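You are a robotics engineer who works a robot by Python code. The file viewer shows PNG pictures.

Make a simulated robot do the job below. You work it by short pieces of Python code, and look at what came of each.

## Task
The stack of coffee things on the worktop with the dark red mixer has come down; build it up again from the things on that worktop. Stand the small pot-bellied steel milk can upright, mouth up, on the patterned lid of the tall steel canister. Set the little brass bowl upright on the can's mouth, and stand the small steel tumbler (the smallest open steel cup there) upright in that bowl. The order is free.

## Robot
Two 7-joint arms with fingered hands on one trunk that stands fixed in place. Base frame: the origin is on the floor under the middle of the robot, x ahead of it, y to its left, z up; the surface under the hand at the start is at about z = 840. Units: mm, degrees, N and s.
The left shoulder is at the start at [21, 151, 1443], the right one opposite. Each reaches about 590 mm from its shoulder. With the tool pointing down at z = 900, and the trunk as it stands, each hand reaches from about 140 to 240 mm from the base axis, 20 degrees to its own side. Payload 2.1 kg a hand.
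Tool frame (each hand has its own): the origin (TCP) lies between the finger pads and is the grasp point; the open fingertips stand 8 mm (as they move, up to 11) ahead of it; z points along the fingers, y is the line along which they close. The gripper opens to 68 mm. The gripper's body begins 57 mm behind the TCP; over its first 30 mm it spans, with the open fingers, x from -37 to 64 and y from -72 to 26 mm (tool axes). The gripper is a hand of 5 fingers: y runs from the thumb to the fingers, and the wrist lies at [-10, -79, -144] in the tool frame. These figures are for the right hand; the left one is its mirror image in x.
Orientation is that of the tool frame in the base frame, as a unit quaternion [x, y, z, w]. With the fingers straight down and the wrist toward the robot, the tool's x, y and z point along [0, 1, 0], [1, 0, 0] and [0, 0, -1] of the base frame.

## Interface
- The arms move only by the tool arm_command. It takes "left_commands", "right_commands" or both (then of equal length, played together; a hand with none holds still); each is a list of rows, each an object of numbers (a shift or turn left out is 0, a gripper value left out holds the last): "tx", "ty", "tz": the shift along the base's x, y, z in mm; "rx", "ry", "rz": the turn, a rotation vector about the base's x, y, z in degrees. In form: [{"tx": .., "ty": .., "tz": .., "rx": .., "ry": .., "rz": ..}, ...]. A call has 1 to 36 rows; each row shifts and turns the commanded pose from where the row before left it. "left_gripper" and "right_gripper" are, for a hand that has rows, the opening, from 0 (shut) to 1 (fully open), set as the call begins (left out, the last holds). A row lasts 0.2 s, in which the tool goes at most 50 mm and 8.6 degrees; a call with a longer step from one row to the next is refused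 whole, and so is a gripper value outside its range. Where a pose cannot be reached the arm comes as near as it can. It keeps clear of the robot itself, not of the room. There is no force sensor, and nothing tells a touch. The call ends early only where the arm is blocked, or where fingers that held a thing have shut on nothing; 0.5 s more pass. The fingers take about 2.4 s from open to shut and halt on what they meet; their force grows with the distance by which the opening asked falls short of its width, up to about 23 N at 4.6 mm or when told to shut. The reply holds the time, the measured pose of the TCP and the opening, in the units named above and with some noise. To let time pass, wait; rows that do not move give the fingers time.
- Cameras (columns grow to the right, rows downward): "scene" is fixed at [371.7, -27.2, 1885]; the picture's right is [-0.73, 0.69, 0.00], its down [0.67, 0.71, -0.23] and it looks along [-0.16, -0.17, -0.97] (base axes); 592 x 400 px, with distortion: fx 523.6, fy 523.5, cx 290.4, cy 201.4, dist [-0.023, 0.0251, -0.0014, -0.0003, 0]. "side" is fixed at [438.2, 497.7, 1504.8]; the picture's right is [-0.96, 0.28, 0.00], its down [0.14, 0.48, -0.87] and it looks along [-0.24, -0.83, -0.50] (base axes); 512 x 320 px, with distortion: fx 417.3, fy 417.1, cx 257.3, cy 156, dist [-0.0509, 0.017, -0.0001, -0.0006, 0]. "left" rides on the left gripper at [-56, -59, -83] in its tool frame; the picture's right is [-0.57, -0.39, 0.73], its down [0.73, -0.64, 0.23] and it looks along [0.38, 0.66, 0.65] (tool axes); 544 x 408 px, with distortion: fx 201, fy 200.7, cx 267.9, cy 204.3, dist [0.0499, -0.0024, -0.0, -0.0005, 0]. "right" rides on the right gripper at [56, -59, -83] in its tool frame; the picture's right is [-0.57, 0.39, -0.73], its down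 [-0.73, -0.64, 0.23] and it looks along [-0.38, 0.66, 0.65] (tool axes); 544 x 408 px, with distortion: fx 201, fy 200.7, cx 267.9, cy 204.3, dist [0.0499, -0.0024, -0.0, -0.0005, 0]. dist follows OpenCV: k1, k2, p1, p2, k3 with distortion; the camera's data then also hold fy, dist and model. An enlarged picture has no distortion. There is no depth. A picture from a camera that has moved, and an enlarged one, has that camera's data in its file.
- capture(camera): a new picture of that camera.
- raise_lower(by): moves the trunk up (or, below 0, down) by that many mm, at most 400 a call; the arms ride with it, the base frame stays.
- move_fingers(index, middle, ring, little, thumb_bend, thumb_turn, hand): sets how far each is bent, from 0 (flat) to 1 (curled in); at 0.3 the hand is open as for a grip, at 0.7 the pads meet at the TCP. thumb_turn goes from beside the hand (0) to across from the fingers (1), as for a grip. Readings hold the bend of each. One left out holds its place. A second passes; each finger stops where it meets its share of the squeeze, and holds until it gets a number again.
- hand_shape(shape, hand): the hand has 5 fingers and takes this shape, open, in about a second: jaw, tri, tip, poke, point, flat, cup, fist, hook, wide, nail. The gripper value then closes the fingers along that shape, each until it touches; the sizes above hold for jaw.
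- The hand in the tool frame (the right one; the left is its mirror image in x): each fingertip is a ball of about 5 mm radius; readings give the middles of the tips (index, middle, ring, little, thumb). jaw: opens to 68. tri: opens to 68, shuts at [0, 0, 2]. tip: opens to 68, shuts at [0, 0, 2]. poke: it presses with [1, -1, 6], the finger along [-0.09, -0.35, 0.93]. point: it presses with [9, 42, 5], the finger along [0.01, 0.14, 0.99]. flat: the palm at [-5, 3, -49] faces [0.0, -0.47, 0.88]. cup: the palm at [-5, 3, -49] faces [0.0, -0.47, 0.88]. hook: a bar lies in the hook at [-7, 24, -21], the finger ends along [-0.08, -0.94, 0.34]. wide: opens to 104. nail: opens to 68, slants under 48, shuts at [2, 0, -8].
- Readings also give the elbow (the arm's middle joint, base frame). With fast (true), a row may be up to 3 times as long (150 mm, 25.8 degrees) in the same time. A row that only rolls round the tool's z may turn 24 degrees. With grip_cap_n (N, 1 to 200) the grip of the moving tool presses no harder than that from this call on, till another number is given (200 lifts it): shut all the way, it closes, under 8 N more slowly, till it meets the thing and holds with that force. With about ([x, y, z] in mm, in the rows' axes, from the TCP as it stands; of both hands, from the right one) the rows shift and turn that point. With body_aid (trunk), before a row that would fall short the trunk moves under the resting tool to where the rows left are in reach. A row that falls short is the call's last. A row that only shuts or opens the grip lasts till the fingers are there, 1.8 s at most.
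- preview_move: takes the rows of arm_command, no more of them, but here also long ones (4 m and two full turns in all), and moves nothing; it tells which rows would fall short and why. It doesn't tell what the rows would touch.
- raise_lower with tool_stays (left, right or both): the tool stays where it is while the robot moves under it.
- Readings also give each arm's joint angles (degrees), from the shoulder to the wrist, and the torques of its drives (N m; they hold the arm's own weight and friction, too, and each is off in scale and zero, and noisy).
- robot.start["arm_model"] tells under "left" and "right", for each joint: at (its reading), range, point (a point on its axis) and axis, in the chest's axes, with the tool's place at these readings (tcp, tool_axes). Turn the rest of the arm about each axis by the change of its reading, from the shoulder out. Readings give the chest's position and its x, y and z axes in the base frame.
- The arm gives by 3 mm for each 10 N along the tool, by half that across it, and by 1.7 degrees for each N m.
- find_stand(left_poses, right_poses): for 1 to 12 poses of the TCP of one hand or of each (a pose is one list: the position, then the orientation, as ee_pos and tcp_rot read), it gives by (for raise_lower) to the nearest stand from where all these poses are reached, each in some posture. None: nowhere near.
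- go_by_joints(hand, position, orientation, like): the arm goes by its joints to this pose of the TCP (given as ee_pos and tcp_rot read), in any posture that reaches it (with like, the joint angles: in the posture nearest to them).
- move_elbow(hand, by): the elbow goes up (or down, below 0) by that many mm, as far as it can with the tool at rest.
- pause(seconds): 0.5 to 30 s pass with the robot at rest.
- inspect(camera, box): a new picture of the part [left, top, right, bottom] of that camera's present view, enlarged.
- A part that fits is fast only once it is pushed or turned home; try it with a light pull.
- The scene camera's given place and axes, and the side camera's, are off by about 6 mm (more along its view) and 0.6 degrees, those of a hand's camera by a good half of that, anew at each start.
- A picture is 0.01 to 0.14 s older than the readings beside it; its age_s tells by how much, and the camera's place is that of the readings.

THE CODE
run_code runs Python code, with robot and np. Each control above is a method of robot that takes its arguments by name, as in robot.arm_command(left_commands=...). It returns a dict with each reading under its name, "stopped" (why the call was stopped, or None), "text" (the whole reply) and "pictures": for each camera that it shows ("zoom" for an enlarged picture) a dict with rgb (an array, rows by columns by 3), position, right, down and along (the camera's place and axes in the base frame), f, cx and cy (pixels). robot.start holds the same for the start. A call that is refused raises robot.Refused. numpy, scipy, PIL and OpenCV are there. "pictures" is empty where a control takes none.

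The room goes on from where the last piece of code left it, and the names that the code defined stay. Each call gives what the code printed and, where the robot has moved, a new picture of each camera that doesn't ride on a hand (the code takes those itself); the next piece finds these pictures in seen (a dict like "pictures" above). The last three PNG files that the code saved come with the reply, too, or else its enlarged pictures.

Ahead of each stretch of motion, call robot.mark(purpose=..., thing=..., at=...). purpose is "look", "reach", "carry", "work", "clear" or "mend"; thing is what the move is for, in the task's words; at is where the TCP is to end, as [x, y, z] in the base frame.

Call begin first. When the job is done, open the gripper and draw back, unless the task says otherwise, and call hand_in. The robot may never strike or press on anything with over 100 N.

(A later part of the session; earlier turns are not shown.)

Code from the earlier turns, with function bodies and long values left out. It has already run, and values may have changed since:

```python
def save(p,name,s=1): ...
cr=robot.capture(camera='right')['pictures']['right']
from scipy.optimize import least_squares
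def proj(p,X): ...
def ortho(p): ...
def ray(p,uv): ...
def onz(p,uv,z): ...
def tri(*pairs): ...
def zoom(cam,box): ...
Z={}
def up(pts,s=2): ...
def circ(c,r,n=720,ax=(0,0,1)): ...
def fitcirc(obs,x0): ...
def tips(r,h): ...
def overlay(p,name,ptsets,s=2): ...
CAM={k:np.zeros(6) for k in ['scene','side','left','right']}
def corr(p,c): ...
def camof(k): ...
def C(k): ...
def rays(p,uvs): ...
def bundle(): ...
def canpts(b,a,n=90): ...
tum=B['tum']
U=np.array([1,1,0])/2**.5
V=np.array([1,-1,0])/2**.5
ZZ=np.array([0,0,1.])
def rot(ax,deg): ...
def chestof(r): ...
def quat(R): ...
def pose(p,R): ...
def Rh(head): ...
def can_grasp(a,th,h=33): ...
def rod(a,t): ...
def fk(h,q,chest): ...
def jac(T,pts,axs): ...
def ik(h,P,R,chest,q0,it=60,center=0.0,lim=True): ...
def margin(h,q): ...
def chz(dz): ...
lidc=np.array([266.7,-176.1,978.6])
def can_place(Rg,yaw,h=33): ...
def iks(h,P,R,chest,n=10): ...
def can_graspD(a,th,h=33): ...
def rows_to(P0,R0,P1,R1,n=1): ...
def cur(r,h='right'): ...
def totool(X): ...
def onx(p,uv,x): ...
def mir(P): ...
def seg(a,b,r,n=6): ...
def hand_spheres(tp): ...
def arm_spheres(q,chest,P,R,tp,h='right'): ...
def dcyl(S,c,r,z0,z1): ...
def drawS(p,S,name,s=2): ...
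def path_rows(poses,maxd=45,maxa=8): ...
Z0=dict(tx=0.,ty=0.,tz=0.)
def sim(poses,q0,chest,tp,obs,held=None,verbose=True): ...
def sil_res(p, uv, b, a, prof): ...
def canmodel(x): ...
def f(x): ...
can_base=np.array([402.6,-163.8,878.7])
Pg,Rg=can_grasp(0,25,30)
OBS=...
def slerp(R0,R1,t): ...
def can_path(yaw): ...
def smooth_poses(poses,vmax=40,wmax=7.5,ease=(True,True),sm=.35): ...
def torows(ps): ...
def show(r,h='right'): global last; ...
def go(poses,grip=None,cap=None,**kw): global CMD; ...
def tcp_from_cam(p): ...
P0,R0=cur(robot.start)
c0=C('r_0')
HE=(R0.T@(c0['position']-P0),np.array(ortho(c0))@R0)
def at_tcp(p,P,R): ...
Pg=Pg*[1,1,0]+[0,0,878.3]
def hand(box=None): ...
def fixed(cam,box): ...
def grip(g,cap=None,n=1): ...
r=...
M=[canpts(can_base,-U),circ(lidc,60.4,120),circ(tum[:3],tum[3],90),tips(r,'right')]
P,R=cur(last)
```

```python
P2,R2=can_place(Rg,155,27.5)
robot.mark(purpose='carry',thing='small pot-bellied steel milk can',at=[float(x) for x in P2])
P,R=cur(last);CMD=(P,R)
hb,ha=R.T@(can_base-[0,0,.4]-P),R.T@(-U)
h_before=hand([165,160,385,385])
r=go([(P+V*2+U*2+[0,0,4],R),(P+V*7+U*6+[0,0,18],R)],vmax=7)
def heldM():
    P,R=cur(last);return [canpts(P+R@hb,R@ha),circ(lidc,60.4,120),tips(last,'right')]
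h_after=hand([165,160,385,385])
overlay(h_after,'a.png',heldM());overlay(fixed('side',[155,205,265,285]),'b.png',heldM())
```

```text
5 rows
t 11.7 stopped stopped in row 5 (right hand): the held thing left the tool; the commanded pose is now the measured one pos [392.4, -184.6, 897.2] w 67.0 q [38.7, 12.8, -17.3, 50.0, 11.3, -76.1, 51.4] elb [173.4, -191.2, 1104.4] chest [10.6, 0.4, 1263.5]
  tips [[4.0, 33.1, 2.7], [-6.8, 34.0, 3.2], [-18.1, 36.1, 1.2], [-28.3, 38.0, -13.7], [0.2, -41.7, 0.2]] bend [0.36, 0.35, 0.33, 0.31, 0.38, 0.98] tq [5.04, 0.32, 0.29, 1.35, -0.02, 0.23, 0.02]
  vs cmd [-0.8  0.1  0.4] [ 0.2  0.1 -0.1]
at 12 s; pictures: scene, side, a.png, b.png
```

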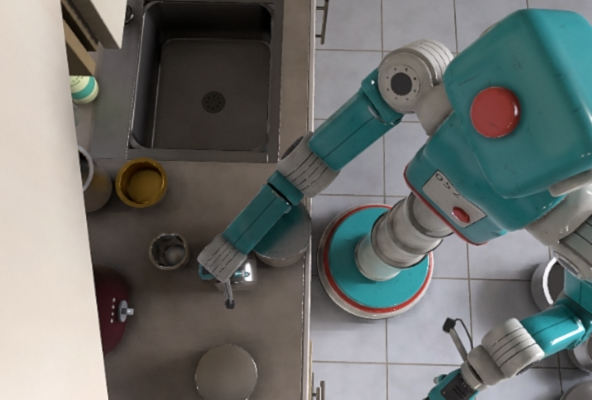

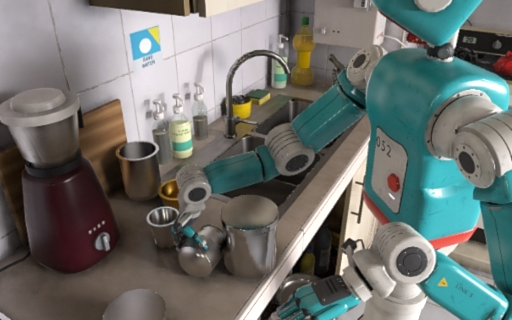

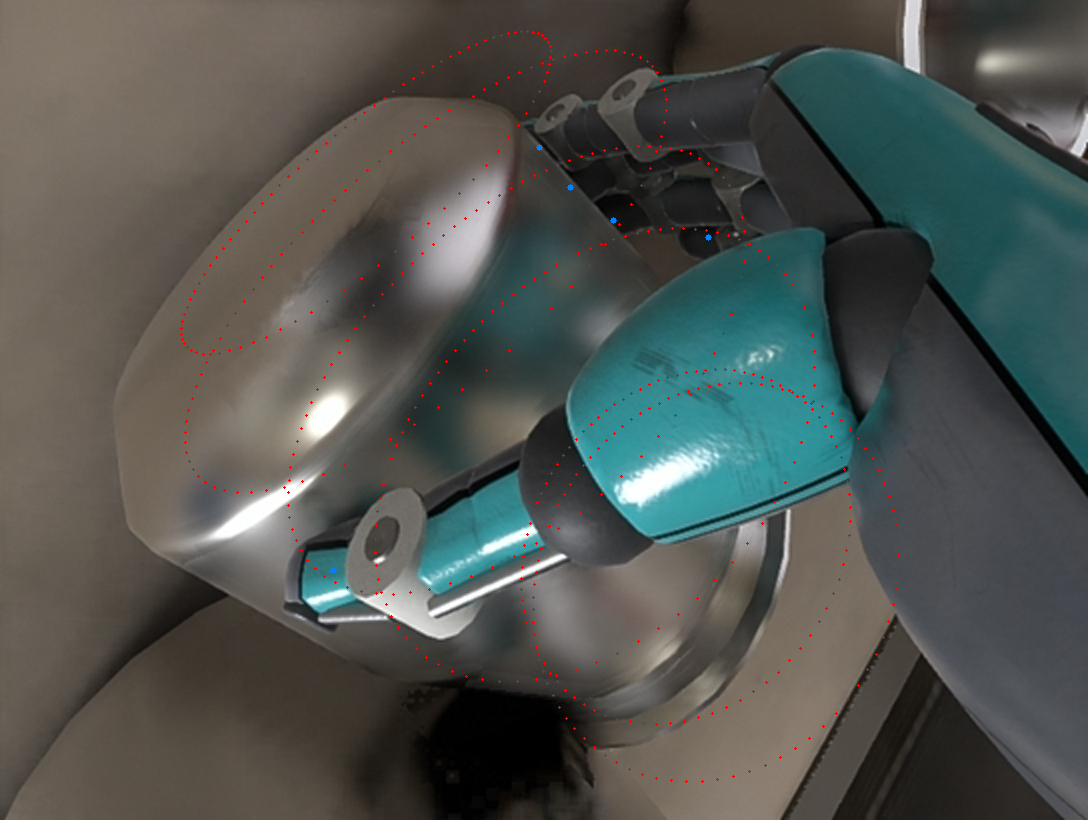

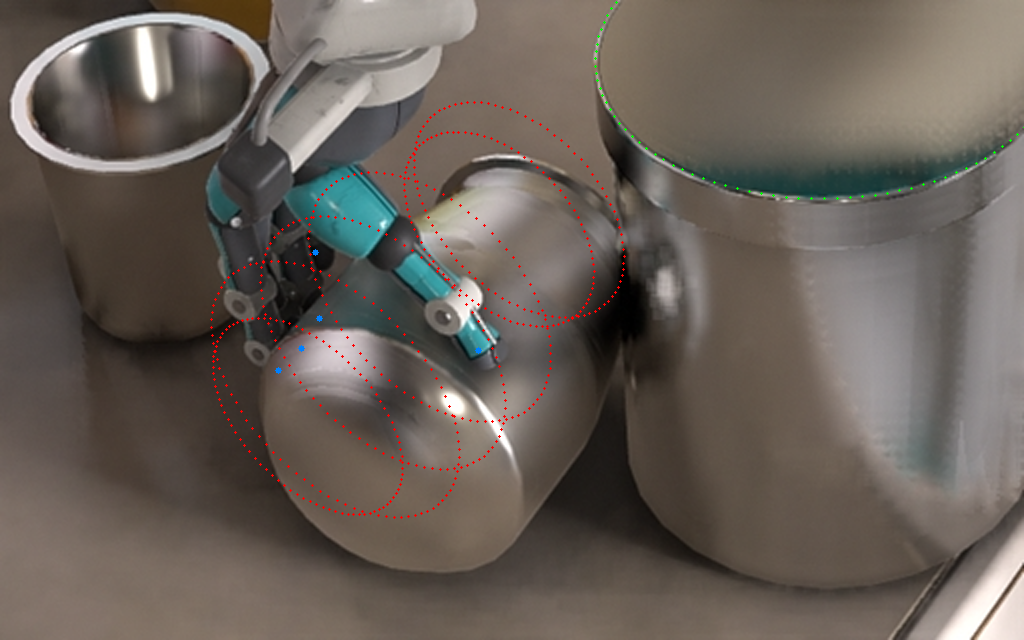

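```python
A1=fixed('side',[168,218,238,282]);A2=fixed('scene',[200,228,270,296]);A3=h_after
save(A1,'a.png',2);save(A2,'b.png',2);save(A3,'c.png',2)
```

```text
at 12 s; pictures: a.png, b.png, c.png
```

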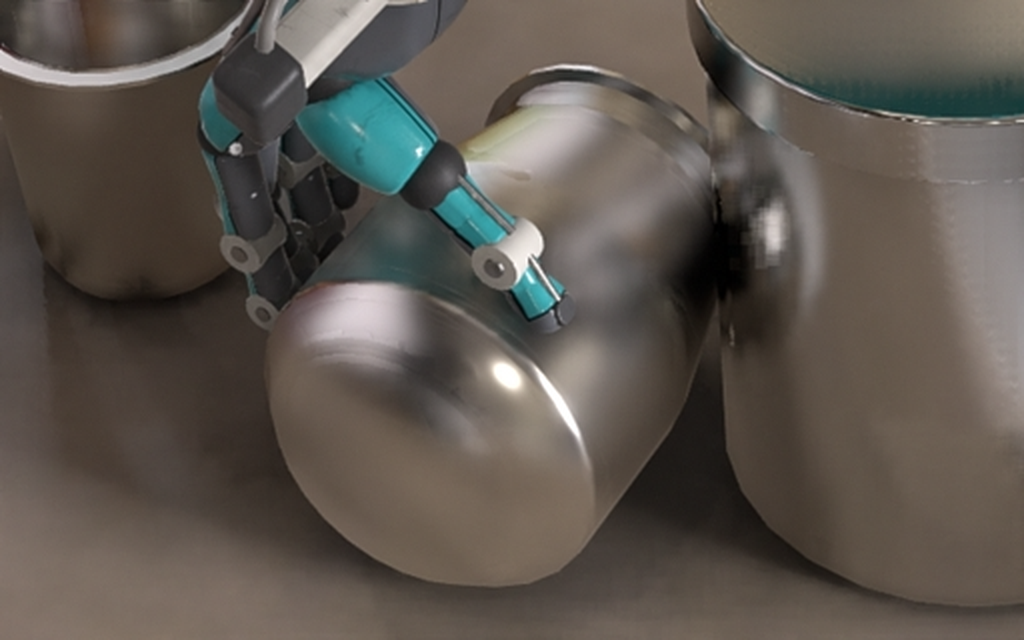

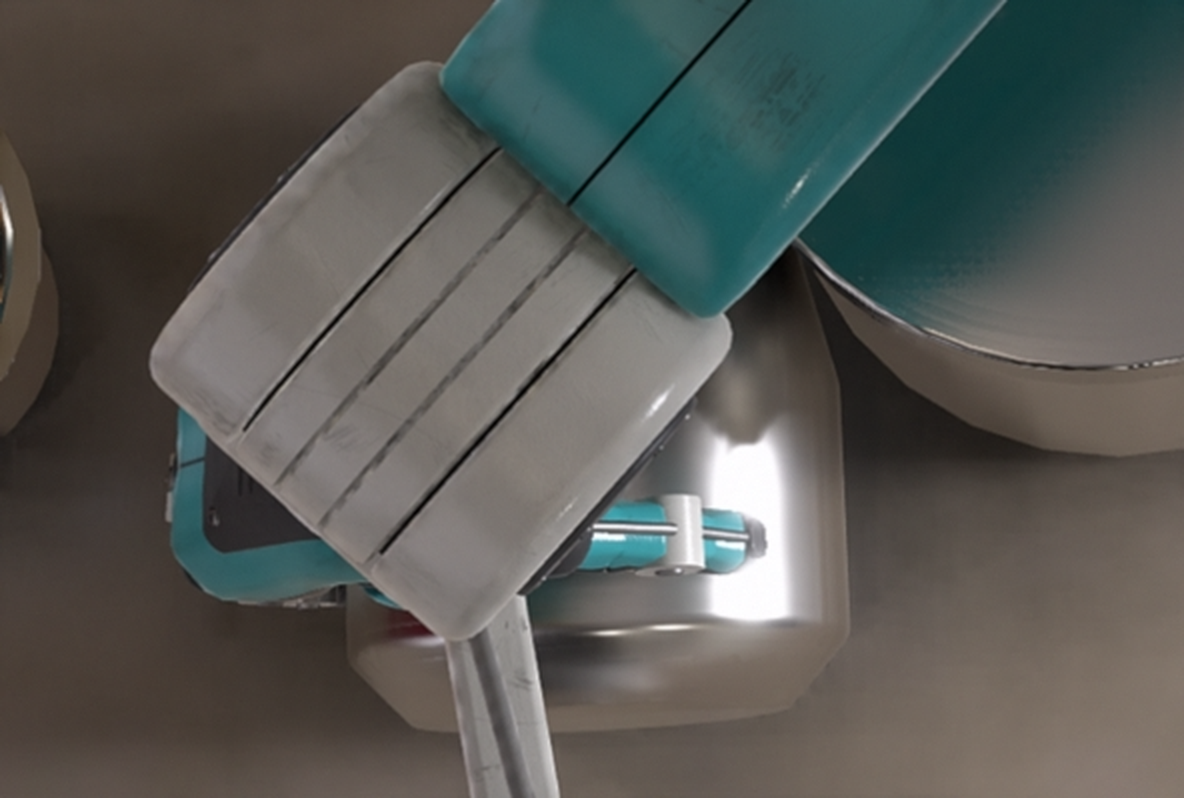

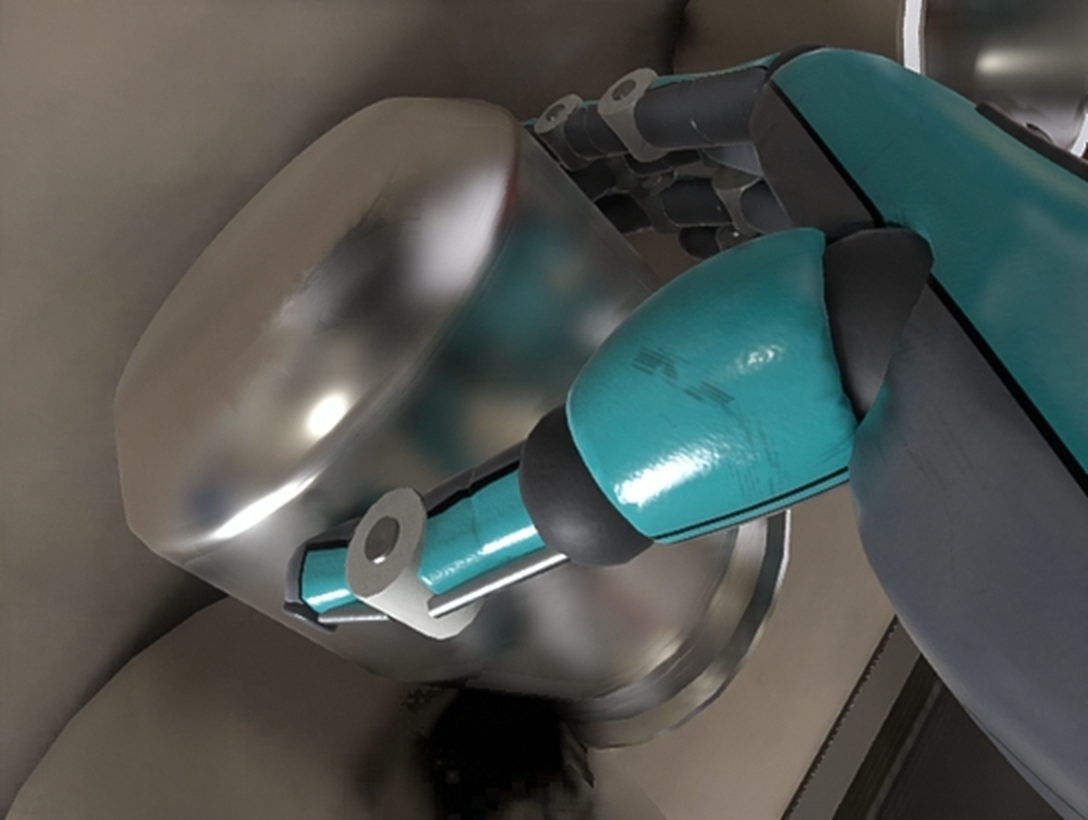

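```python
PROF=[(0,31.1),(11.3,40.8),(53,40.8),(86,32.5),(92.3,32.5),(93.3,36.2),(95.3,36.2)];CANH=95.3
def fitbody(obs,b0,a0,prof_,flat=False):
    a0=np.array(a0,float);e1=np.cross(a0,ZZ if abs(a0[2])<.9 else [1,0,0]);e1/=np.linalg.norm(e1);e2=np.cross(a0,e1)
    def un(x):
        a=a0+e1*x[3]/57+(0 if flat else e2*x[4]/57);return x[:3],a/np.linalg.norm(a)
    f=lambda x: np.concatenate([sil_res(p,uv,*un(x),prof_) for p,uv in obs]+[x[3:]*1e-3])
    s=least_squares(f,[*b0,0,0],jac=lambda x:np.array([(f(x+.05*e)-f(x-.05*e))/.1 for e in np.eye(5)]).T,loss='soft_l1',f_scale=.7)
    print('res',s.fun.round(1));return un(s.x)
cb,ca=fitbody([(A1,up([(265,370),(290,470),(380,555),(500,586),(565,566),(630,485),(695,360),(290,301),(360,220),(492,105),(560,65),(650,91)])),
 (A2,up([(346,600),(380,697),(430,730),(620,729),(770,712),(820,680),(847,560),(841,420),(820,310)])),
 (A3,up([(115,420),(135,535),(200,245),(330,130),(450,97),(580,195),(260,610),(770,630),(680,727),(789,530)]))],can_base,-U,PROF,flat=True)
print(cb,ca,np.degrees(np.arctan2(ca[1],ca[0])),'mouth',(cb+ca*CANH),(cb+ca*CANH)@U,(cb+ca*CANH)@V)
P,R=cur(last);print('centre in tool',R.T@(cb+ca*22-P))
def ontool(p,uv,x=1.5):
    P,R=cur(last);v=R.T@ray(p,uv);o=R.T@(p['position']-P);return (o+v*(x-o[0])/v[0]).round(1)
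print('thumb',ontool(A3,up((880,330)),3),ontool(A3,up((603,483)),2.5),ontool(A3,up((412,565)),1),ontool(A3,up((328,578)),0.2))
```

```text
res [-0.3 -0.5 -1.6  0.1 -0.   0.3 -0.8 -0.2  0.1 -0.2 -0.  -0.7  0.4  0.3 -0.5 -0.5 -0.7  0.4 -0.2 -0.1  0.2  0.1  0.2  1.6  0.6  1.2 -0.1 -0.   0.5 -0.2 -0.2
 -0.   0. ]
[ 397.87 -155.83  879.37] [-0.64 -0.77  0.  ] -129.66302127559922 mouth [ 337.04 -229.19  879.37] 76.2616616937648 400.3852484239528
centre in tool [ 2.18 -5.54 22.27]
thumb [  3.  -15.1 -59.9] [  2.5 -30.3 -35.8] [  1.  -39.9 -13.5] [  0.2 -42.6   0.4]
at 12 s; pictures: none, as the robot has not moved
```

```python
cb[2]=878.7
def rimR(ca,beta,th):
    d=-ca;n=rot(d,th)@ZZ;b=np.radians(beta)
    z=d*np.cos(b)-n*np.sin(b);y=d*np.sin(b)+n*np.cos(b)
    return np.array([np.cross(y,z),y,z]).T,n
print(rimR(ca,38,10)[1]@V)
TPS=[[4,16,4],[-7,16,4],[-18,39,0],[-28,38,-13],[0,-16,3]]
OBS['top']=([400,-300],900,0,839)
qn=np.array(last['right_joint angles'])
def chn(d): c=chestof(last);return (c[0]+[0,0,d],c[1])
for dz in [0,-60,-100]:
  for beta,th in [(30,10),(38,0),(38,10),(45,10)]:
    R,n=rimR(ca,beta,th);P=cb+ca*(CANH-16)+n*32
    for q,m,pts in iks('right',P,R,chn(dz),6)[:2]:
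        S=arm_spheres(q,chn(dz),P,R,TPS)
        print(dz,beta,th,q.round(),round(m),pts[3].round(),pts[5].round(),{k:round(float(dcyl(S,*o).min())) for k,o in OBS.items()})
# final: thumb-parallel, can upright
def upR(head,b0=17):
    n=np.array([np.cos(np.radians(head)),np.sin(np.radians(head)),0]);b=np.radians(b0);d=-ZZ
    z=d*np.cos(b)-n*np.sin(b);y=d*np.sin(b)+n*np.cos(b)
    return np.array([np.cross(y,z),y,z]).T,n
for dz in [60,0,-60,-100]:
  for head in [50,20,-10]:
    R,n=upR(head);P=lidc+n*35+ZZ*(78+15)
    for q,m,pts in iks('right',P,R,chn(dz),8)[:2]: print('place',dz,head,q.round(),round(m),pts[3].round(),pts[5].round())
```

```text
0.17289539107347146
-60 30 10 [  32.   27.   21.   15.  109.  -93. -116.] 13 [ 144. -254. 1050.] [ 255. -353.  912.] {'canister': 22, 'tum': 47, 'bowl': 80, 'big': 185, 'mixer': 182, 'top': 29}
-60 30 10 [ 35.  35. -55.  15.   4.  88.  56.] 13 [ 144. -257. 1052.] [ 255. -353.  912.] {'canister': 22, 'tum': 47, 'bowl': 77, 'big': 184, 'mixer': 182, 'top': 29}
-60 38 0 [  15.   26.   15.   50.  115.  -79. -108.] 36 [  94. -250. 1021.] [ 251. -348.  937.] {'canister': 14, 'tum': 60, 'bowl': 101, 'big': 196, 'mixer': 192, 'top': 51}
-60 38 0 [  50.   53. -107.   50. -137.  -71. -149.] 23 [ 134. -309. 1098.] [ 251. -348.  937.] {'canister': 14, 'tum': 60, 'bowl': 88, 'big': 190, 'mixer': 192, 'top': 51}
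-60 38 10 [ 43.  50. -90.  41.  30.  72.  48.] 39 [ 132. -299. 1083.] [ 259. -354.  934.] {'canister': 23, 'tum': 47, 'bowl': 81, 'big': 180, 'mixer': 181, 'top': 51}
-60 38 10 [  21.   24.   23.   41.  104.  -86. -100.] 29 [ 115. -245. 1027.] [ 259. -354.  934.] {'canister': 23, 'tum': 47, 'bowl': 91, 'big': 185, 'mixer': 181, 'top': 51}
-60 45 10 [ 24.  49. -40.  51. -17.  62.  69.] 49 [ 104. -302. 1066.] [ 264. -353.  953.] {'canister': 23, 'tum': 47, 'bowl': 97, 'big': 178, 'mixer': 180, 'top': 52}
-60 45 10 [ 40.  55. -78.  51.  15.  61.  55.] 49 [ 121. -312. 1092.] [ 264. -353.  953.] {'canister': 23, 'tum': 47, 'bowl': 93, 'big': 176, 'mixer': 180, 'top': 52}
-100 30 10 [ 13.  34.   2.  55. -43.  74.  80.] 41 [  87. -271.  991.] [ 255. -353.  912.] {'canister': 22, 'tum': 47, 'bowl': 88, 'big': 190, 'mixer': 182, 'top': 31}
-100 30 10 [ 17.  20.  30.  55. 107. -87. -92.] 28 [ 102. -236.  976.] [ 255. -353.  912.] {'canister': 22, 'tum': 47, 'bowl': 88, 'big': 193, 'mixer': 182, 'top': 33}
-100 38 0 [ 19.  59. -44.  68.   1.  56.  52.] 59 [  83. -327. 1048.] [ 251. -348.  937.] {'canister': 14, 'tum': 60, 'bowl': 97, 'big': 191, 'mixer': 192, 'top': 51}
-100 38 0 [  53.   64. -100.   68.   37.   61.   33.] 47 [ 116. -334. 1087.] [ 251. -348.  937.] {'canister': 14, 'tum': 60, 'bowl': 89, 'big': 190, 'mixer': 192, 'top': 51}
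-100 38 10 [ 27.  59. -54.  62.   5.  59.  61.] 56 [  96. -324. 1052.] [ 259. -354.  934.] {'canister': 23, 'tum': 47, 'bowl': 87, 'big': 180, 'mixer': 181, 'top': 51}
-100 38 10 [ 19.  17.  37.  62.  92. -90. -84.] 25 [ 107. -226.  974.] [ 259. -354.  934.] {'canister': 23, 'tum': 47, 'bowl': 85, 'big': 192, 'mixer': 181, 'top': 51}
-100 45 10 [ 33.  63. -63.  68.   5.  53.  64.] 62 [  99. -333. 1069.] [ 264. -353.  953.] {'canister': 23, 'tum': 47, 'bowl': 97, 'big': 177, 'mixer': 180, 'top': 52}
-100 45 10 [ 15.  23.  26.  68.  96. -83. -79.] 32 [  95. -243.  977.] [ 264. -353.  953.] {'canister': 23, 'tum': 47, 'bowl': 85, 'big': 190, 'mixer': 180, 'top': 52}
place 60 50 [ 22.  39. -22. 116.  53. -94. -13.] 21 [ 109. -278. 1166.] [ 275. -182. 1232.]
place 60 50 [  19.   31.  -14.  116. -133.  101.  161.] 11 [ 106. -257. 1149.] [ 275. -182. 1232.]
place 60 20 [ 35.  55. -44. 117.  53. -80.  27.] 27 [ 118. -317. 1217.] [ 271. -185. 1232.]
place 60 20 [-59. 137.  24. 117.  63. -29.  64.] 7 [ 185. -289. 1384.] [ 271. -185. 1232.]
place 60 -10 [ 75.  65. -95. 119.  54. -69.  73.] 25 [ 139. -334. 1289.] [ 266. -186. 1232.]
place 60 -10 [  54.   63.  -70.  119. -129.   77. -114.] 25 [ 127. -332. 1257.] [ 266. -186. 1232.]
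place 0 50 [ 55.  60. -54. 121.  75. -81.   4.] 23 [ 137. -327. 1200.] [ 275. -182. 1232.]
place 0 20 [-46. 131.  28. 122.  82. -39.  47.] 16 [ 155. -305. 1348.] [ 271. -185. 1232.]
place 0 -10 [ 61.  65. -63. 124.  61. -87.  64.] 20 [ 130. -336. 1216.] [ 266. -186. 1232.]
place 0 -10 [  75.   67.  -79.  124. -116.   82. -113.] 20 [ 133. -339. 1237.] [ 266. -186. 1232.]
place -60 50 [ 97.  65. -88. 121.  93. -74.   7.] 23 [ 143. -335. 1215.] [ 275. -182. 1232.]
place -60 50 [ 62.  57. -46. 121.  83. -94.   6.] 21 [ 152. -322. 1153.] [ 275. -182. 1232.]
place -60 20 [ 74.  63. -60. 122.  78. -89.  35.] 22 [ 143. -333. 1179.] [ 271. -185. 1232.]
place -60 20 [  83.   65.  -72.  122.  -99.   84. -144.] 22 [ 141. -336. 1195.] [ 271. -185. 1232.]
place -60 -10 [ 84.  67. -72. 124.  75. -92.  65.] 20 [ 137. -338. 1196.] [ 266. -186. 1232.]
place -60 -10 [  90.   67.  -79.  124. -104.   89. -114.] 20 [ 136. -339. 1204.] [ 266. -186. 1232.]
place -100 50 [111.  63. -94. 118. 102. -77.   6.] 26 [ 142. -332. 1201.] [ 275. -182. 1232.]
place -100 50 [  71.   56.  -45.  118.  -90.  100. -172.] 0 [ 163. -318. 1132.] [ 275. -182. 1232.]
place -100 20 [ 98.  64. -78. 119.  89. -87.  35.] 25 [ 143. -334. 1181.] [ 271. -185. 1232.]
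place -100 20 [ 102.   65.  -83.  119.  -90.   85. -145.] 25 [ 141. -334. 1187.] [ 271. -185. 1232.]
place -100 -10 [ 106.   66.  -88.  121.  -95.   91. -115.] 23 [ 136. -337. 1192.] [ 266. -186. 1232.]
place -100 -10 [-30. 125.  37. 121.  97. -66.  64.] 22 [ 116. -318. 1271.] [ 266. -186. 1232.]
at 12 s; pictures: none, as the robot has not moved
```

```python
def pinchR(d,n,beta,gam):
    b=np.radians(beta);z=d*np.cos(b)-n*np.sin(b);y=d*np.sin(b)+n*np.cos(b)
    return rot(n,-gam)@np.array([np.cross(y,z),y,z]).T
def jawtips(w): 
    y=w/2+5;return [[4,y,4],[-7,y,4.5],[-18,y,2],[-28,y,-9],[0,-y,3]]
def side_pinch(beta,th,gam,depth=21):
    d=-ca;n=rot(d,th)@ZZ;R=pinchR(d,n,beta,gam);h=CANH-depth
    rr_=np.interp(h,[53,86],[40.8,32.5])-1
    return cb+ca*h+n*rr_-R@[-1.5,0,2.5],R,n
print(side_pinch(10,90,30)[1][:,2])
for dz in [-70]:
  for beta in [5,12]:
   for th in [90,100]:
    for gam in [20,30]:
      P,R,n=side_pinch(beta,th,gam)
      q,e,er,pts=ik('right',P,R,chn(dz),qn,center=.3)
      S=arm_spheres(q,chn(dz),P,R,jawtips(28))
      print(beta,th,gam,q.round(),round(e),pts[3].round(),pts[5].round(),{k:round(float(dcyl(S,*o).min())) for k,o in OBS.items() if k in('canister','tum','top')},(R.T@(S[dcyl(S,*OBS['canister']).argmin(),:3]-P)).round())
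```

```text
[ 0.41  0.77 -0.49]
5 90 20 [  4.  18.  17.  69.  96. -38. -10.] 0 [  59. -224.  990.] [ 233. -305.  923.] {'canister': 6, 'tum': 19, 'top': 13} [ 59. -65. -89.]
5 90 30 [  0.  28.   5.  79.  81. -28.  14.] 0 [  48. -254. 1002.] [ 239. -298.  948.] {'canister': -2, 'tum': 18, 'top': 16} [ 59. -65. -89.]
5 100 20 [  5.  20.  17.  68.  88. -42.   5.] 0 [  64. -229.  992.] [ 239. -311.  928.] {'canister': 20, 'tum': 17, 'top': 4} [ 59. -65. -89.]
5 100 30 [  4.  24.  11.  76.  72. -41.  22.] 0 [  61. -242.  998.] [ 248. -306.  952.] {'canister': 15, 'tum': 16, 'top': 7} [ 59. -65. -89.]
12 90 20 [  9.  19.  20.  62.  93. -49. -11.] 0 [  77. -229.  995.] [ 243. -323.  925.] {'canister': 20, 'tum': 16, 'top': 12} [ 59. -65. -89.]
12 90 30 [  6.  25.  11.  73.  82. -42.   6.] 0 [  65. -246. 1000.] [ 250. -315.  951.] {'canister': 12, 'tum': 15, 'top': 15} [ 59. -65. -89.]
12 100 20 [ 12.  20.  20.  59.  88. -53.  -0.] 0 [  85. -232.  999.] [ 249. -328.  927.] {'canister': 34, 'tum': 14, 'top': 3} [ 59. -65. -89.]
12 100 30 [ 10.  24.  14.  67.  76. -51.  14.] 0 [  80. -242. 1002.] [ 260. -323.  952.] {'canister': 29, 'tum': 13, 'top': 6} [ 59. -65. -89.]
at 12 s; pictures: none, as the robot has not moved
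```

```python
Pp,Rp,npn=side_pinch(12,91,23)
dcan=-ca;piv=np.cross(ZZ,dcan)
def tipped(phi):
    # rigid motion of the can rolling up over its two base corners
    c1=cb+ca*11.3-ZZ*40.8;c2=cb-ZZ*31.1
    R1=rot(piv,min(phi,40.6)+1e-9);T=lambda X:c1+R1@(X-c1)
    if phi<=40.6: return R1,T
    c2n=T(c2);R2_=rot(piv,phi-40.6)
    return R2_@R1,lambda X:c2n+R2_@(T(X)-c2n)
def tip_pose(phi,lift=0.):
    Rw,T=tipped(phi);return T(Pp)+V*4*min(phi/10,1)+ZZ*lift,Rw@Rp
print(tipped(90)[0]@ca,tipped(90)[1](cb))
DZ=-70;s=np.array([0,0,-DZ]);P,R=cur(last)
Ppre=Pp-dcan*38+ZZ*3-npn*3
app=[(P,R),(P+[0,0,32],R),(P+[0,0,85]+V*14-U*25,slerp(R,Rp,.3)),(Ppre+s+dcan*25+ZZ*15,slerp(R,Rp,.8)),(Ppre+s,Rp)]
qq=sim(app,qn,chn(0),jawtips(70),OBS)
hb,ha=Rp.T@(cb-Pp),Rp.T@ca
for yaw in [0,25,50]:
    R2=rot(ZZ,yaw)@tip_pose(90)[1];P2=lidc-R2@hb
    seq=[(Ppre,Rp),(Pp,Rp),tip_pose(20),tip_pose(40),tip_pose(65),tip_pose(90,10),(tip_pose(90,165)[0],slerp(tip_pose(90)[1],R2,.4)),(P2+[0,0,20],R2),(P2,R2),(P2+[0,0,50],R2)]
    rows=path_rows(app+[(p+s,R_) for p,R_ in seq[1:]],200,25)
    print(yaw,len(rows),robot.preview_move(right_commands=rows)['text'].split('\n')[0])
    sim(seq,qq,chn(DZ),jawtips(28),OBS)
```

```text
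[0. 0. 1.] [ 420.01 -129.12  837.91]
0 [ 39.  15. -16.  59.  12. -85.  52.] err 0.0 elb [ 175. -196. 1108.] {'canister': (34.5, 0.33, array([ -0., -40.,   3.])), 'tum': (28.1, 0.33, array([-29.,  33., -29.])), 'top': (42.3, 0.33, array([-7., 40.,  4.]))}
1 [ 24.  24.  -1.  87.  27. -85.  49.] err 0.0 elb [ 127. -235. 1088.] {'canister': (24.7, 0.8, array([ -0., -40.,   3.])), 'tum': (29.3, 0.2, array([-28.,  40.,  -9.]))}
2 [  5.  22.  21.  83.  63. -57.  20.] err 0.0 elb [  64. -238. 1066.] {'canister': (14.3, 0.86, array([ -0., -40.,   3.])), 'tum': (29.0, 1.0, array([-18.,  40.,   2.]))}
3 [  5.  20.  29.  67.  86. -57.  -7.] err 0.0 elb [  62. -233. 1064.] {'canister': (14.1, 0.33, array([ -0., -40.,   3.])), 'tum': (24.2, 1.0, array([-18.,  40.,   2.]))}
0 15 right hand would fall short: row 11, 12 (row 11: the arm is stretched; short by 9.0 mm and 6.0 degrees; another posture of the arm reaches the last pose; with body_aid the robot looks for a place from which the rows are in reach)
0 [ 10.  17.  25.  65.  82. -52.  -5.] err 0.0 elb [  79. -221.  992.] {'canister': (18.5, 1.0, array([ 59., -65., -89.])), 'tum': (15.2, 1.0, array([  6.,  24., -23.])), 'top': (11.7, 1.0, array([-28.,  19.,  -9.]))}
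1 [ 11.  21.  13.  84.  49. -55.  30.] err 0.0 elb [  82. -232.  998.] {'canister': (14.8, 0.4, array([ 59., -65., -89.])), 'tum': (8.3, 1.0, array([ -6.,  24., -35.])), 'top': (16.7, 0.2, array([-28.,  19.,  -9.]))}
2 [ 22.  21.   0.  88.  24. -72.  46.] err 0.0 elb [ 120. -226. 1010.] {'canister': (11.3, 0.6, array([ -9., -71., -89.])), 'tum': (8.4, 0.2, array([ -6.,  24., -35.])), 'top': (41.0, 0.2, array([-18.,  19.,   2.]))}
3 [ 42.  14. -18.  70.   5. -88.  50.] err 0.0 elb [ 185. -192. 1046.] {'canister': (17.0, 0.83, array([-161., -206.,  -95.])), 'tum': (16.0, 0.17, array([-30.,  21., -32.]))}
4 [ 74.  -8. -30.   4.  -8. -78.  53.] err 19.2 elb [ 239. -107. 1148.] {'canister': (27.7, 0.2, array([-165., -198.,  -88.])), 'tum': (42.9, 0.2, array([-28.,  19.,  -9.]))}
5 [ 94.  -8. -23.   6. -10. -96.  41.] err 4.8 elb [ 242. -108. 1224.] {}
6 [170.  -4.  33.   2.  87. 115. 172.] err 455.0 elb [  52. -146. 1412.] {'canister': (-40.0, 0.64, array([ 45., -68., 105.])), 'tum': (-2.5, 0.09, array([-10.,  86., 126.])), 'mixer': (-20.1, 0.09, array([ 58., 186., 142.])), 'top': (1.7, 0.09, array([ 58., 186., 142.]))}
7 [170.  13.  41.   2.  94. 115. 172.] err 443.4 elb [  52. -213. 1402.] {'canister': (-40.2, 0.5, array([45., 16., 71.])), 'tum': (28.9, 0.5, array([100.,  80.,  92.])), 'top': (36.2, 0.5, array([100.,  80.,  92.]))}
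8 [170.  59.  36.   2.  90. 106. 172.] err 384.6 elb [  28. -343. 1295.] {'canister': (-32.2, 0.25, array([28., 36., 68.])), 'tum': (3.9, 0.25, array([ 79., 106.,  88.]))}
25 15 right hand would fall short: row 11, 12 (row 11: the arm is stretched; short by 9.0 mm and 6.0 degrees; another posture of the arm reaches the last pose; with body_aid the robot looks for a place from which the rows are in reach)
0 [ 10.  17.  25.  65.  82. -52.  -5.] err 0.0 elb [  79. -221.  992.] {'canister': (18.5, 1.0, array([ 59., -65., -89.])), 'tum': (15.2, 1.0, array([  6.,  24., -23.])), 'top': (11.7, 1.0, array([-28.,  19.,  -9.]))}
1 [ 11.  21.  13.  84.  49. -55.  30.] err 0.0 elb [  82. -232.  998.] {'canister': (14.8, 0.4, array([ 59., -65., -89.])), 'tum': (8.3, 1.0, array([ -6.,  24., -35.])), 'top': (16.7, 0.2, array([-28.,  19.,  -9.]))}
2 [ 22.  21.   0.  88.  24. -72.  46.] err 0.0 elb [ 120. -226. 1010.] {'canister': (11.3, 0.6, array([ -9., -71., -89.])), 'tum': (8.4, 0.2, array([ -6.,  24., -35.])), 'top': (41.0, 0.2, array([-18.,  19.,   2.]))}
3 [ 42.  14. -18.  70.   5. -88.  50.] err 0.0 elb [ 185. -192. 1046.] {'canister': (17.0, 0.83, array([-161., -206.,  -95.])), 'tum': (16.0, 0.17, array([-30.,  21., -32.]))}
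4 [ 74.  -8. -30.   4.  -8. -78.  53.] err 19.2 elb [ 239. -107. 1148.] {'canister': (27.7, 0.2, array([-165., -198.,  -88.])), 'tum': (42.9, 0.2, array([-28.,  19.,  -9.]))}
5 [170.  53.  31.   2.  95.  91. 172.] err 539.8 elb [  31. -330. 1316.] {'canister': (-6.8, 0.73, array([-140.,  -44.,  180.])), 'tum': (-31.6, 0.73, array([-51., 146., 174.])), 'bowl': (36.5, 0.73, array([-52., 167., 287.])), 'mixer': (19.5, 0.73, array([-36., 179., 113.])), 'top': (-124.4, 0.73, array([-52., 167., 287.]))}
6 [170. -16.  17.   2.  84. 115. 172.] err 490.2 elb [  48.  -96. 1406.] {'canister': (-17.3, 0.55, array([  66., -105.,   94.])), 'mixer': (10.5, 0.18, array([ -8., 176., -43.])), 'top': (40.4, 0.09, array([120., -33., 118.]))}
7 [170.  28.  39.   2. 106. 103. 172.] err 450.2 elb [  46. -265. 1379.] {'canister': (6.0, 0.5, array([93.,  7., 13.]))}
8 [170.  22. -27.   2.  41. 115. 172.] err 541.9 elb [  48. -219. 1400.] {'canister': (-37.6, 0.25, array([ 90., -15.,  59.])), 'top': (37.5, 0.25, array([133.,  53.,  85.]))}
50 16 right hand would fall short: row 11, 12 (row 11: the arm is stretched; short by 9.0 mm and 6.0 degrees; another posture of the arm reaches the last pose; with body_aid the robot looks for a place from which the rows are in reach)
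0 [ 10.  17.  25.  65.  82. -52.  -5.] err 0.0 elb [  79. -221.  992.] {'canister': (18.5, 1.0, array([ 59., -65., -89.])), 'tum': (15.2, 1.0, array([  6.,  24., -23.])), 'top': (11.7, 1.0, array([-28.,  19.,  -9.]))}
1 [ 11.  21.  13.  84.  49. -55.  30.] err 0.0 elb [  82. -232.  998.] {'canister': (14.8, 0.4, array([ 59., -65., -89.])), 'tum': (8.3, 1.0, array([ -6.,  24., -35.])), 'top': (16.7, 0.2, array([-28.,  19.,  -9.]))}
2 [ 22.  21.   0.  88.  24. -72.  46.] err 0.0 elb [ 120. -226. 1010.] {'canister': (11.3, 0.6, array([ -9., -71., -89.])), 'tum': (8.4, 0.2, array([ -6.,  24., -35.])), 'top': (41.0, 0.2, array([-18.,  19.,   2.]))}
3 [ 42.  14. -18.  70.   5. -88.  50.] err 0.0 elb [ 185. -192. 1046.] {'canister': (17.0, 0.83, array([-161., -206.,  -95.])), 'tum': (16.0, 0.17, array([-30.,  21., -32.]))}
4 [ 74.  -8. -30.   4.  -8. -78.  53.] err 19.2 elb [ 239. -107. 1148.] {'canister': (27.7, 0.2, array([-165., -198.,  -88.])), 'tum': (42.9, 0.2, array([-28.,  19.,  -9.]))}
5 [170. -23.  -3.   2.  52. 115. 172.] err 643.5 elb [  44.  -61. 1395.] {'canister': (-12.6, 0.45, array([-121.,  -40.,  150.])), 'tum': (-21.0, 0.45, array([-69.,  72., 207.])), 'mixer': (-12.2, 0.45, array([-24., 199.,  89.])), 'top': (-163.4, 0.45, array([-17., 184., 265.]))}
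6 [  18.  -23. -109.    2.  -88.   51. -172.] err 505.3 elb [  75.  -41. 1007.] {'canister': (-32.0, 0.73, array([ 93., -31.,  89.])), 'tum': (9.2, 0.73, array([-60.,  86., 175.])), 'mixer': (-7.5, 0.27, array([-78., 190.,  13.])), 'top': (17.0, 0.73, array([123.,  45., 123.]))}
7 [ -66.  -23.  -90.    2.  -71.   39. -172.] err 800.1 elb [-150.  -39. 1121.] {'tum': (8.5, 1.0, array([-48., 147., 128.])), 'mixer': (-93.7, 1.0, array([-186.,  276.,   20.]))}
8 [  26.  -23.  -84.    2.  -62.   88. -172.] err 460.4 elb [ 108.  -40. 1020.] {'canister': (-39.2, 0.5, array([ 93., -11.,  72.])), 'tum': (31.9, 0.5, array([-71., 103., 152.])), 'top': (36.7, 0.5, array([112.,  58., 108.]))}
at 12 s; pictures: scene, side
```

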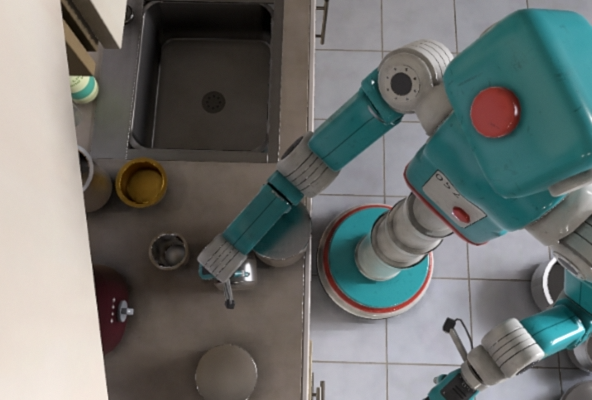

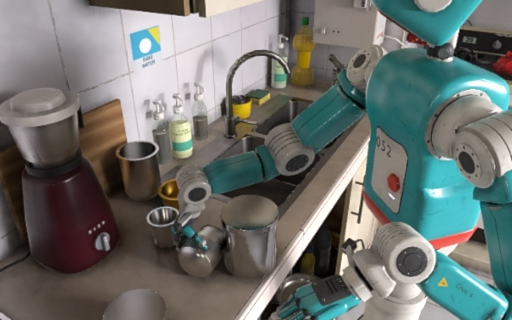

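```python
Pp,Rp,npn=side_pinch(12,92,25)
DZ=-45;s=np.array([0,0,-DZ]);P,R=cur(last);CMD=(P,R)
Ppre=Pp-dcan*36+ZZ*4-npn*3
app=[(P,R),(P+[0,0,30],R),(P+[0,0,62]+V*16-U*35,slerp(R,Rp,.35)),(Ppre+s+dcan*22+ZZ*15,slerp(R,Rp,.8)),(Ppre+s,Rp)]
qq=sim(app,qn,chn(0),jawtips(60),OBS)
sim([(Ppre+s,Rp),(Ppre,Rp),(Pp,Rp)],qq,chn(DZ),jawtips(28),OBS)
# clearance to the lying can on the way
for p_,R_ in smooth_poses(app[1:]):
    S=arm_spheres(None,None,p_,R_,jawtips(28));d=S[:,:3]-cb;h=d@ca;rad=np.linalg.norm(d-np.outer(h,ca),axis=1)
    print(round((np.hypot(np.maximum(rad-np.interp(h,[53,80],[41,36.5]),0),np.maximum(h-CANH,0))-S[:,3]).min()),end=' ')
pv=robot.preview_move(right_commands=torows(smooth_poses(app)))['text'];print(pv)
if pv.startswith('every'):
    robot.mark(purpose='mend',thing='small pot-bellied steel milk can',at=[float(x) for x in Pp])
    go(app[1:2],grip=.74,vmax=16,ease=(True,False))
    r=go(app[2:],grip=.27)
    if r['stopped'] is None:
        r=robot.raise_lower(by=DZ);CMD=(Ppre,Rp);show(r)
    M=[canpts(cb,ca),circ(lidc,60.4,120),circ(tum[:3],tum[3],90),tips(last,'right')]
    A3=hand([140,120,385,345]);A1=fixed('side',[150,195,250,282]);A2=fixed('scene',[170,195,280,296])
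    overlay(A1,'a.png',M);overlay(A2,'b.png',M);overlay(A3,'c.png',M)
```

```text
0 [ 39.  15. -17.  58.  12. -84.  52.] err 0.0 elb [ 175. -196. 1108.] {'canister': (37.1, 0.33, array([ -0., -35.,   3.])), 'tum': (30.4, 0.33, array([-30.,  28., -33.])), 'top': (43.8, 0.33, array([-7., 35.,  5.]))}
1 [ 20.  24.   0.  84.  30. -77.  46.] err 0.0 elb [ 114. -238. 1083.] {'canister': (22.8, 1.0, array([  0., -35.,   3.])), 'tum': (29.0, 0.8, array([-18.,  35.,   2.]))}
2 [  6.  23.  17.  76.  65. -53.  16.] err 0.0 elb [  67. -239. 1067.] {'canister': (19.1, 0.83, array([ -0., -35.,   3.])), 'tum': (17.5, 1.0, array([-18.,  35.,   2.]))}
3 [  8.  21.  26.  58.  88. -55. -13.] err 0.0 elb [  71. -236. 1067.] {'canister': (19.0, 0.33, array([  0., -35.,   3.])), 'tum': (17.7, 0.33, array([-7., 35.,  5.]))}
0 [  8.  21.  26.  58.  89. -54. -13.] err 0.0 elb [  71. -236. 1022.] {'canister': (35.4, 1.0, array([  0., -19.,   3.])), 'tum': (32.6, 1.0, array([ 5., 21., -7.])), 'top': (15.5, 1.0, array([-28.,  19.,  -9.]))}
1 [ 13.  18.  22.  55.  86. -50. -12.] err 0.0 elb [  89. -224. 1022.] {'canister': (18.4, 1.0, array([ 59., -65., -89.])), 'tum': (14.9, 1.0, array([  6.,  24., -23.])), 'top': (11.3, 1.0, array([-28.,  19.,  -9.]))}
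0 3 10 21 33 33 30 27 25 20 18 18 every row is in reach
right fingertips at the last pose, as now bent (base frame): [[382.0, -274.0, 927.0], [380.0, -278.0, 917.0], [378.0, -284.0, 907.0], [371.0, -300.0, 904.0], [314.0, -242.0, 933.0]]
3 rows
t 12.8 stopped None pos [393.0, -185.1, 926.8] w 73.1 q [37.5, 14.6, -16.4, 60.8, 11.9, -85.3, 52.1] elb [171.0, -197.8, 1106.1] chest [11.7, 0.2, 1262.2]
  tips [[4.2, 40.4, 0.9], [-7.4, 43.5, 1.9], [-17.7, 42.6, -1.3], [-29.2, 41.4, -14.5], [-0.3, -44.4, -2.0]] bend [0.28, 0.27, 0.27, 0.24, 0.15, 0.98] tq [5.38, 0.49, 0.5, 1.91, -0.07, 0.04, 0.06]
  vs cmd [ 0.6 -0.5 -0.4] [0. 0. 0.]
11 rows
t 15.8 stopped None pos [350.5, -261.9, 928.7] w 27.0 q [6.8, 19.8, 27.0, 60.8, 87.5, -54.8, -11.4] elb [65.7, -234.2, 1061.2] chest [10.9, -1.5, 1262.0]
  tips [[4.1, 19.3, 2.8], [-6.0, 19.7, 2.1], [-18.1, 19.3, 0.5], [-27.8, 20.6, -8.5], [0.0, -18.8, 1.4]] bend [0.53, 0.53, 0.53, 0.53, 0.54, 1.0] tq [2.5, 3.06, 0.27, 1.86, 0.19, 0.03, 0.04]
  vs cmd [-0.6  0.5 -0.3] [ 0.2 -0.1  0. ]
t 17.0 stopped None pos [350.4, -261.0, 881.6] w 27.0 q [7.4, 18.1, 29.8, 61.7, 84.9, -56.6, -11.4] elb [70.2, -230.7, 1017.6] chest [13.1, 0.1, 1218.5]
  tips [[4.1, 19.3, 2.8], [-6.0, 19.7, 2.1], [-18.1, 19.3, 0.5], [-27.8, 20.6, -8.5], [0.0, -18.8, 1.4]] bend [0.53, 0.53, 0.53, 0.53, 0.54, 1.0] tq [2.95, 2.38, 0.38, 1.6, 0.31, 0.05, -0.02]
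  vs cmd [-0.7  1.4 -2.4] [ 0.1 -0.   0. ]
at 17 s; pictures: scene, side, a.png, b.png, c.png
```

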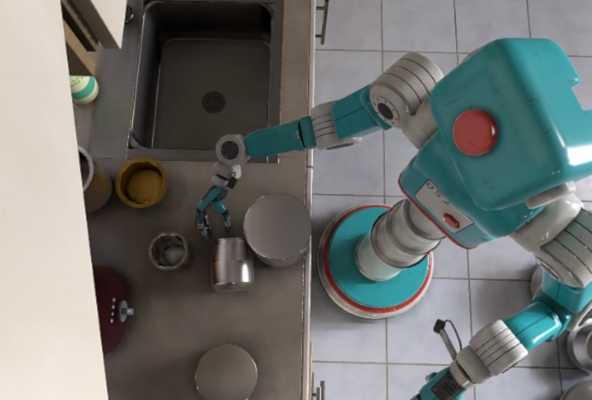

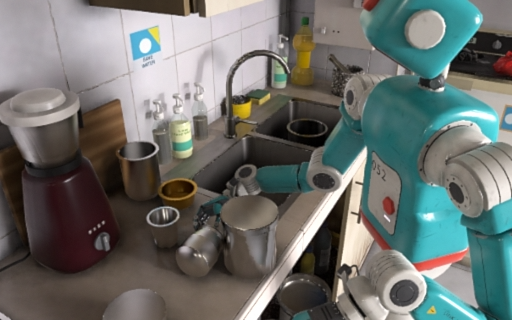

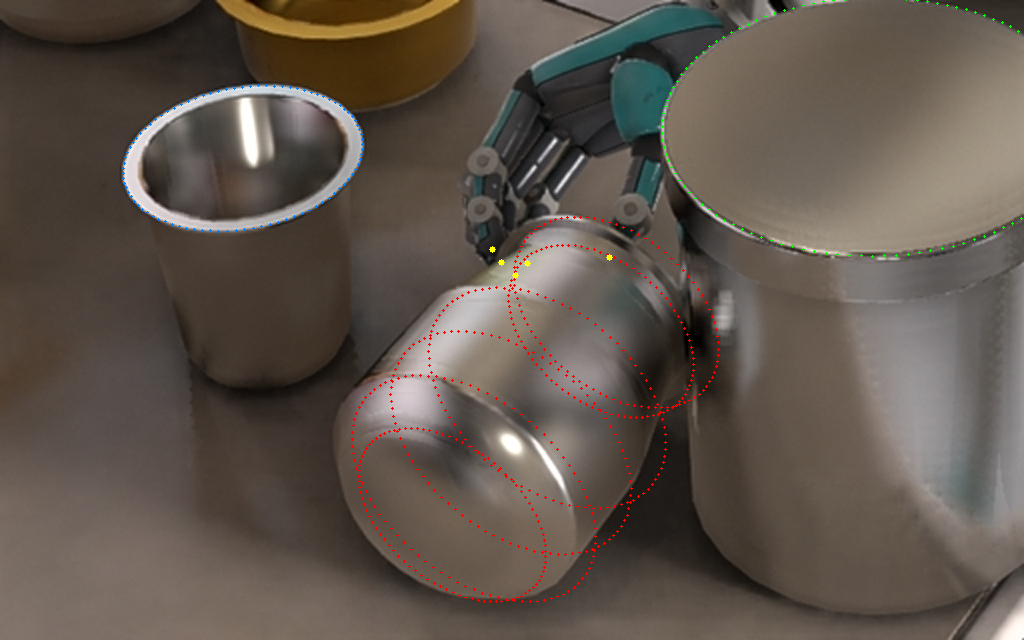

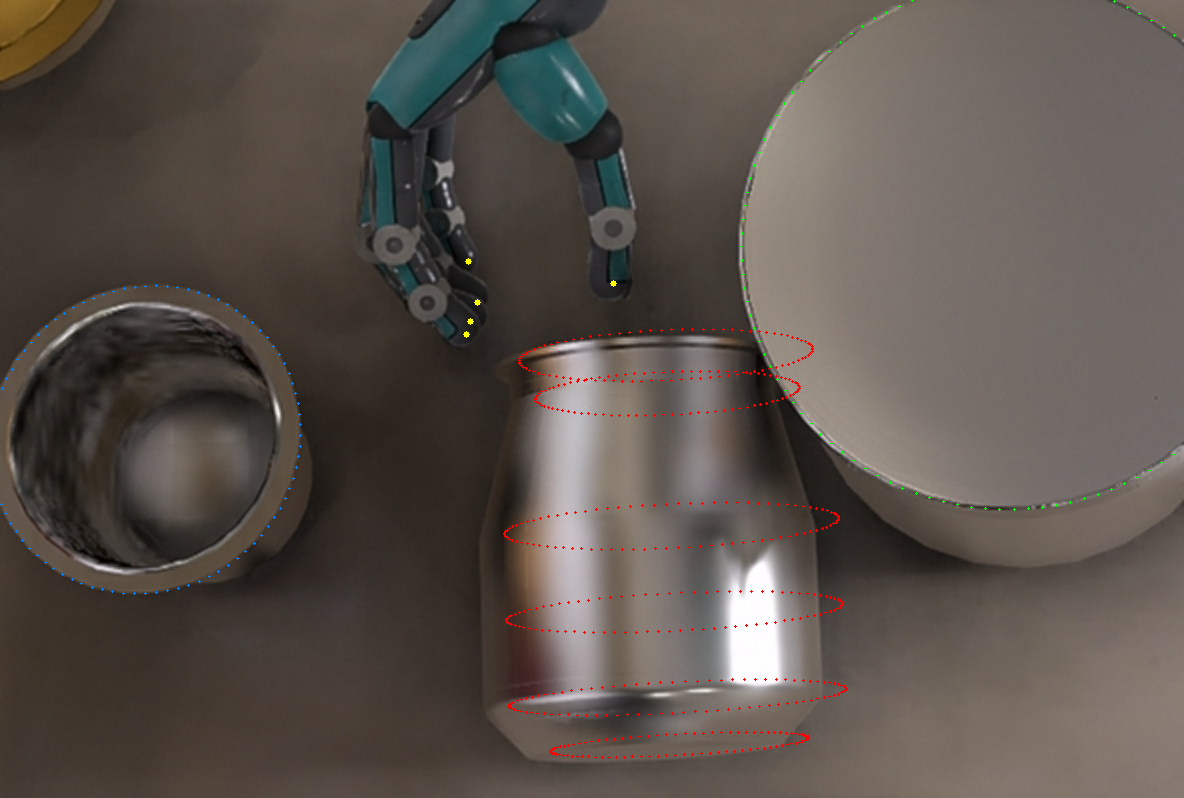

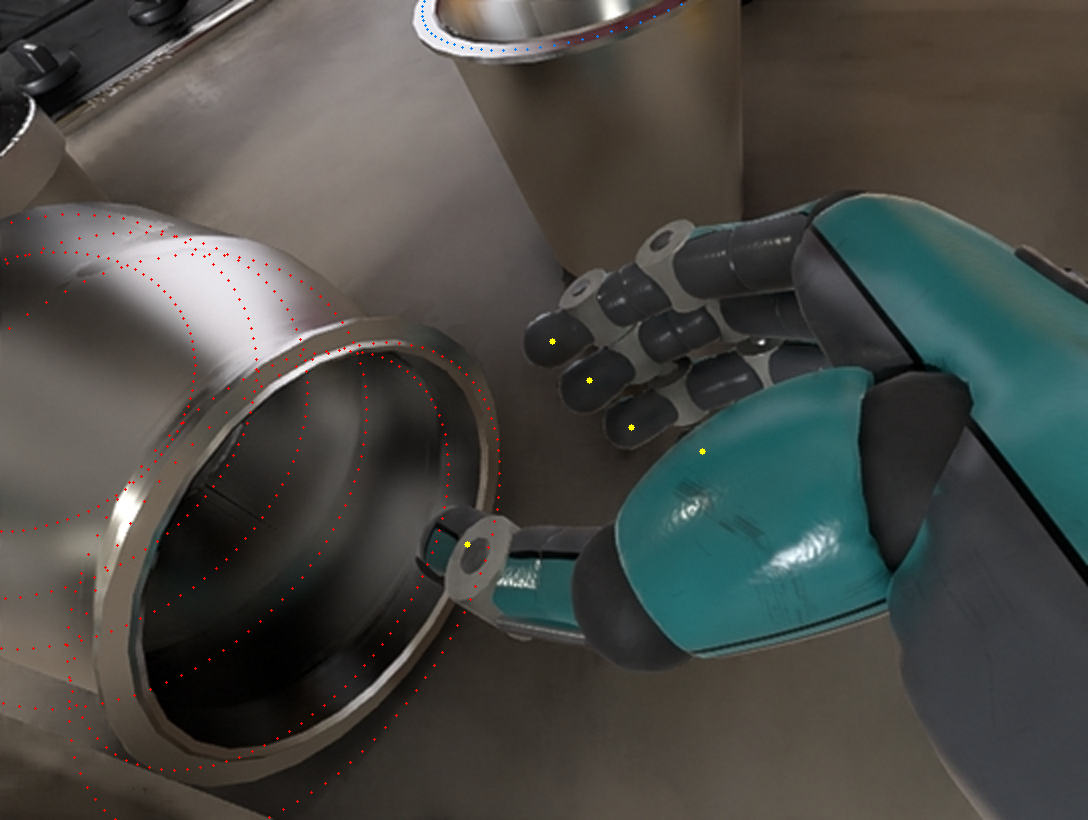

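```python
B1=fixed('side',[150,195,250,282]);B2=fixed('scene',[170,195,280,296]);B3=hand([140,120,385,345])
print(np.abs(B2['rgb'].astype(float)-A2['rgb'])[160:390,230:420].mean())
save(B1,'a.png',2);save(B2,'b.png',2);save(B3,'c.png',2)
```

```text
0.8009229595728452
at 17 s; pictures: a.png, b.png, c.png
```

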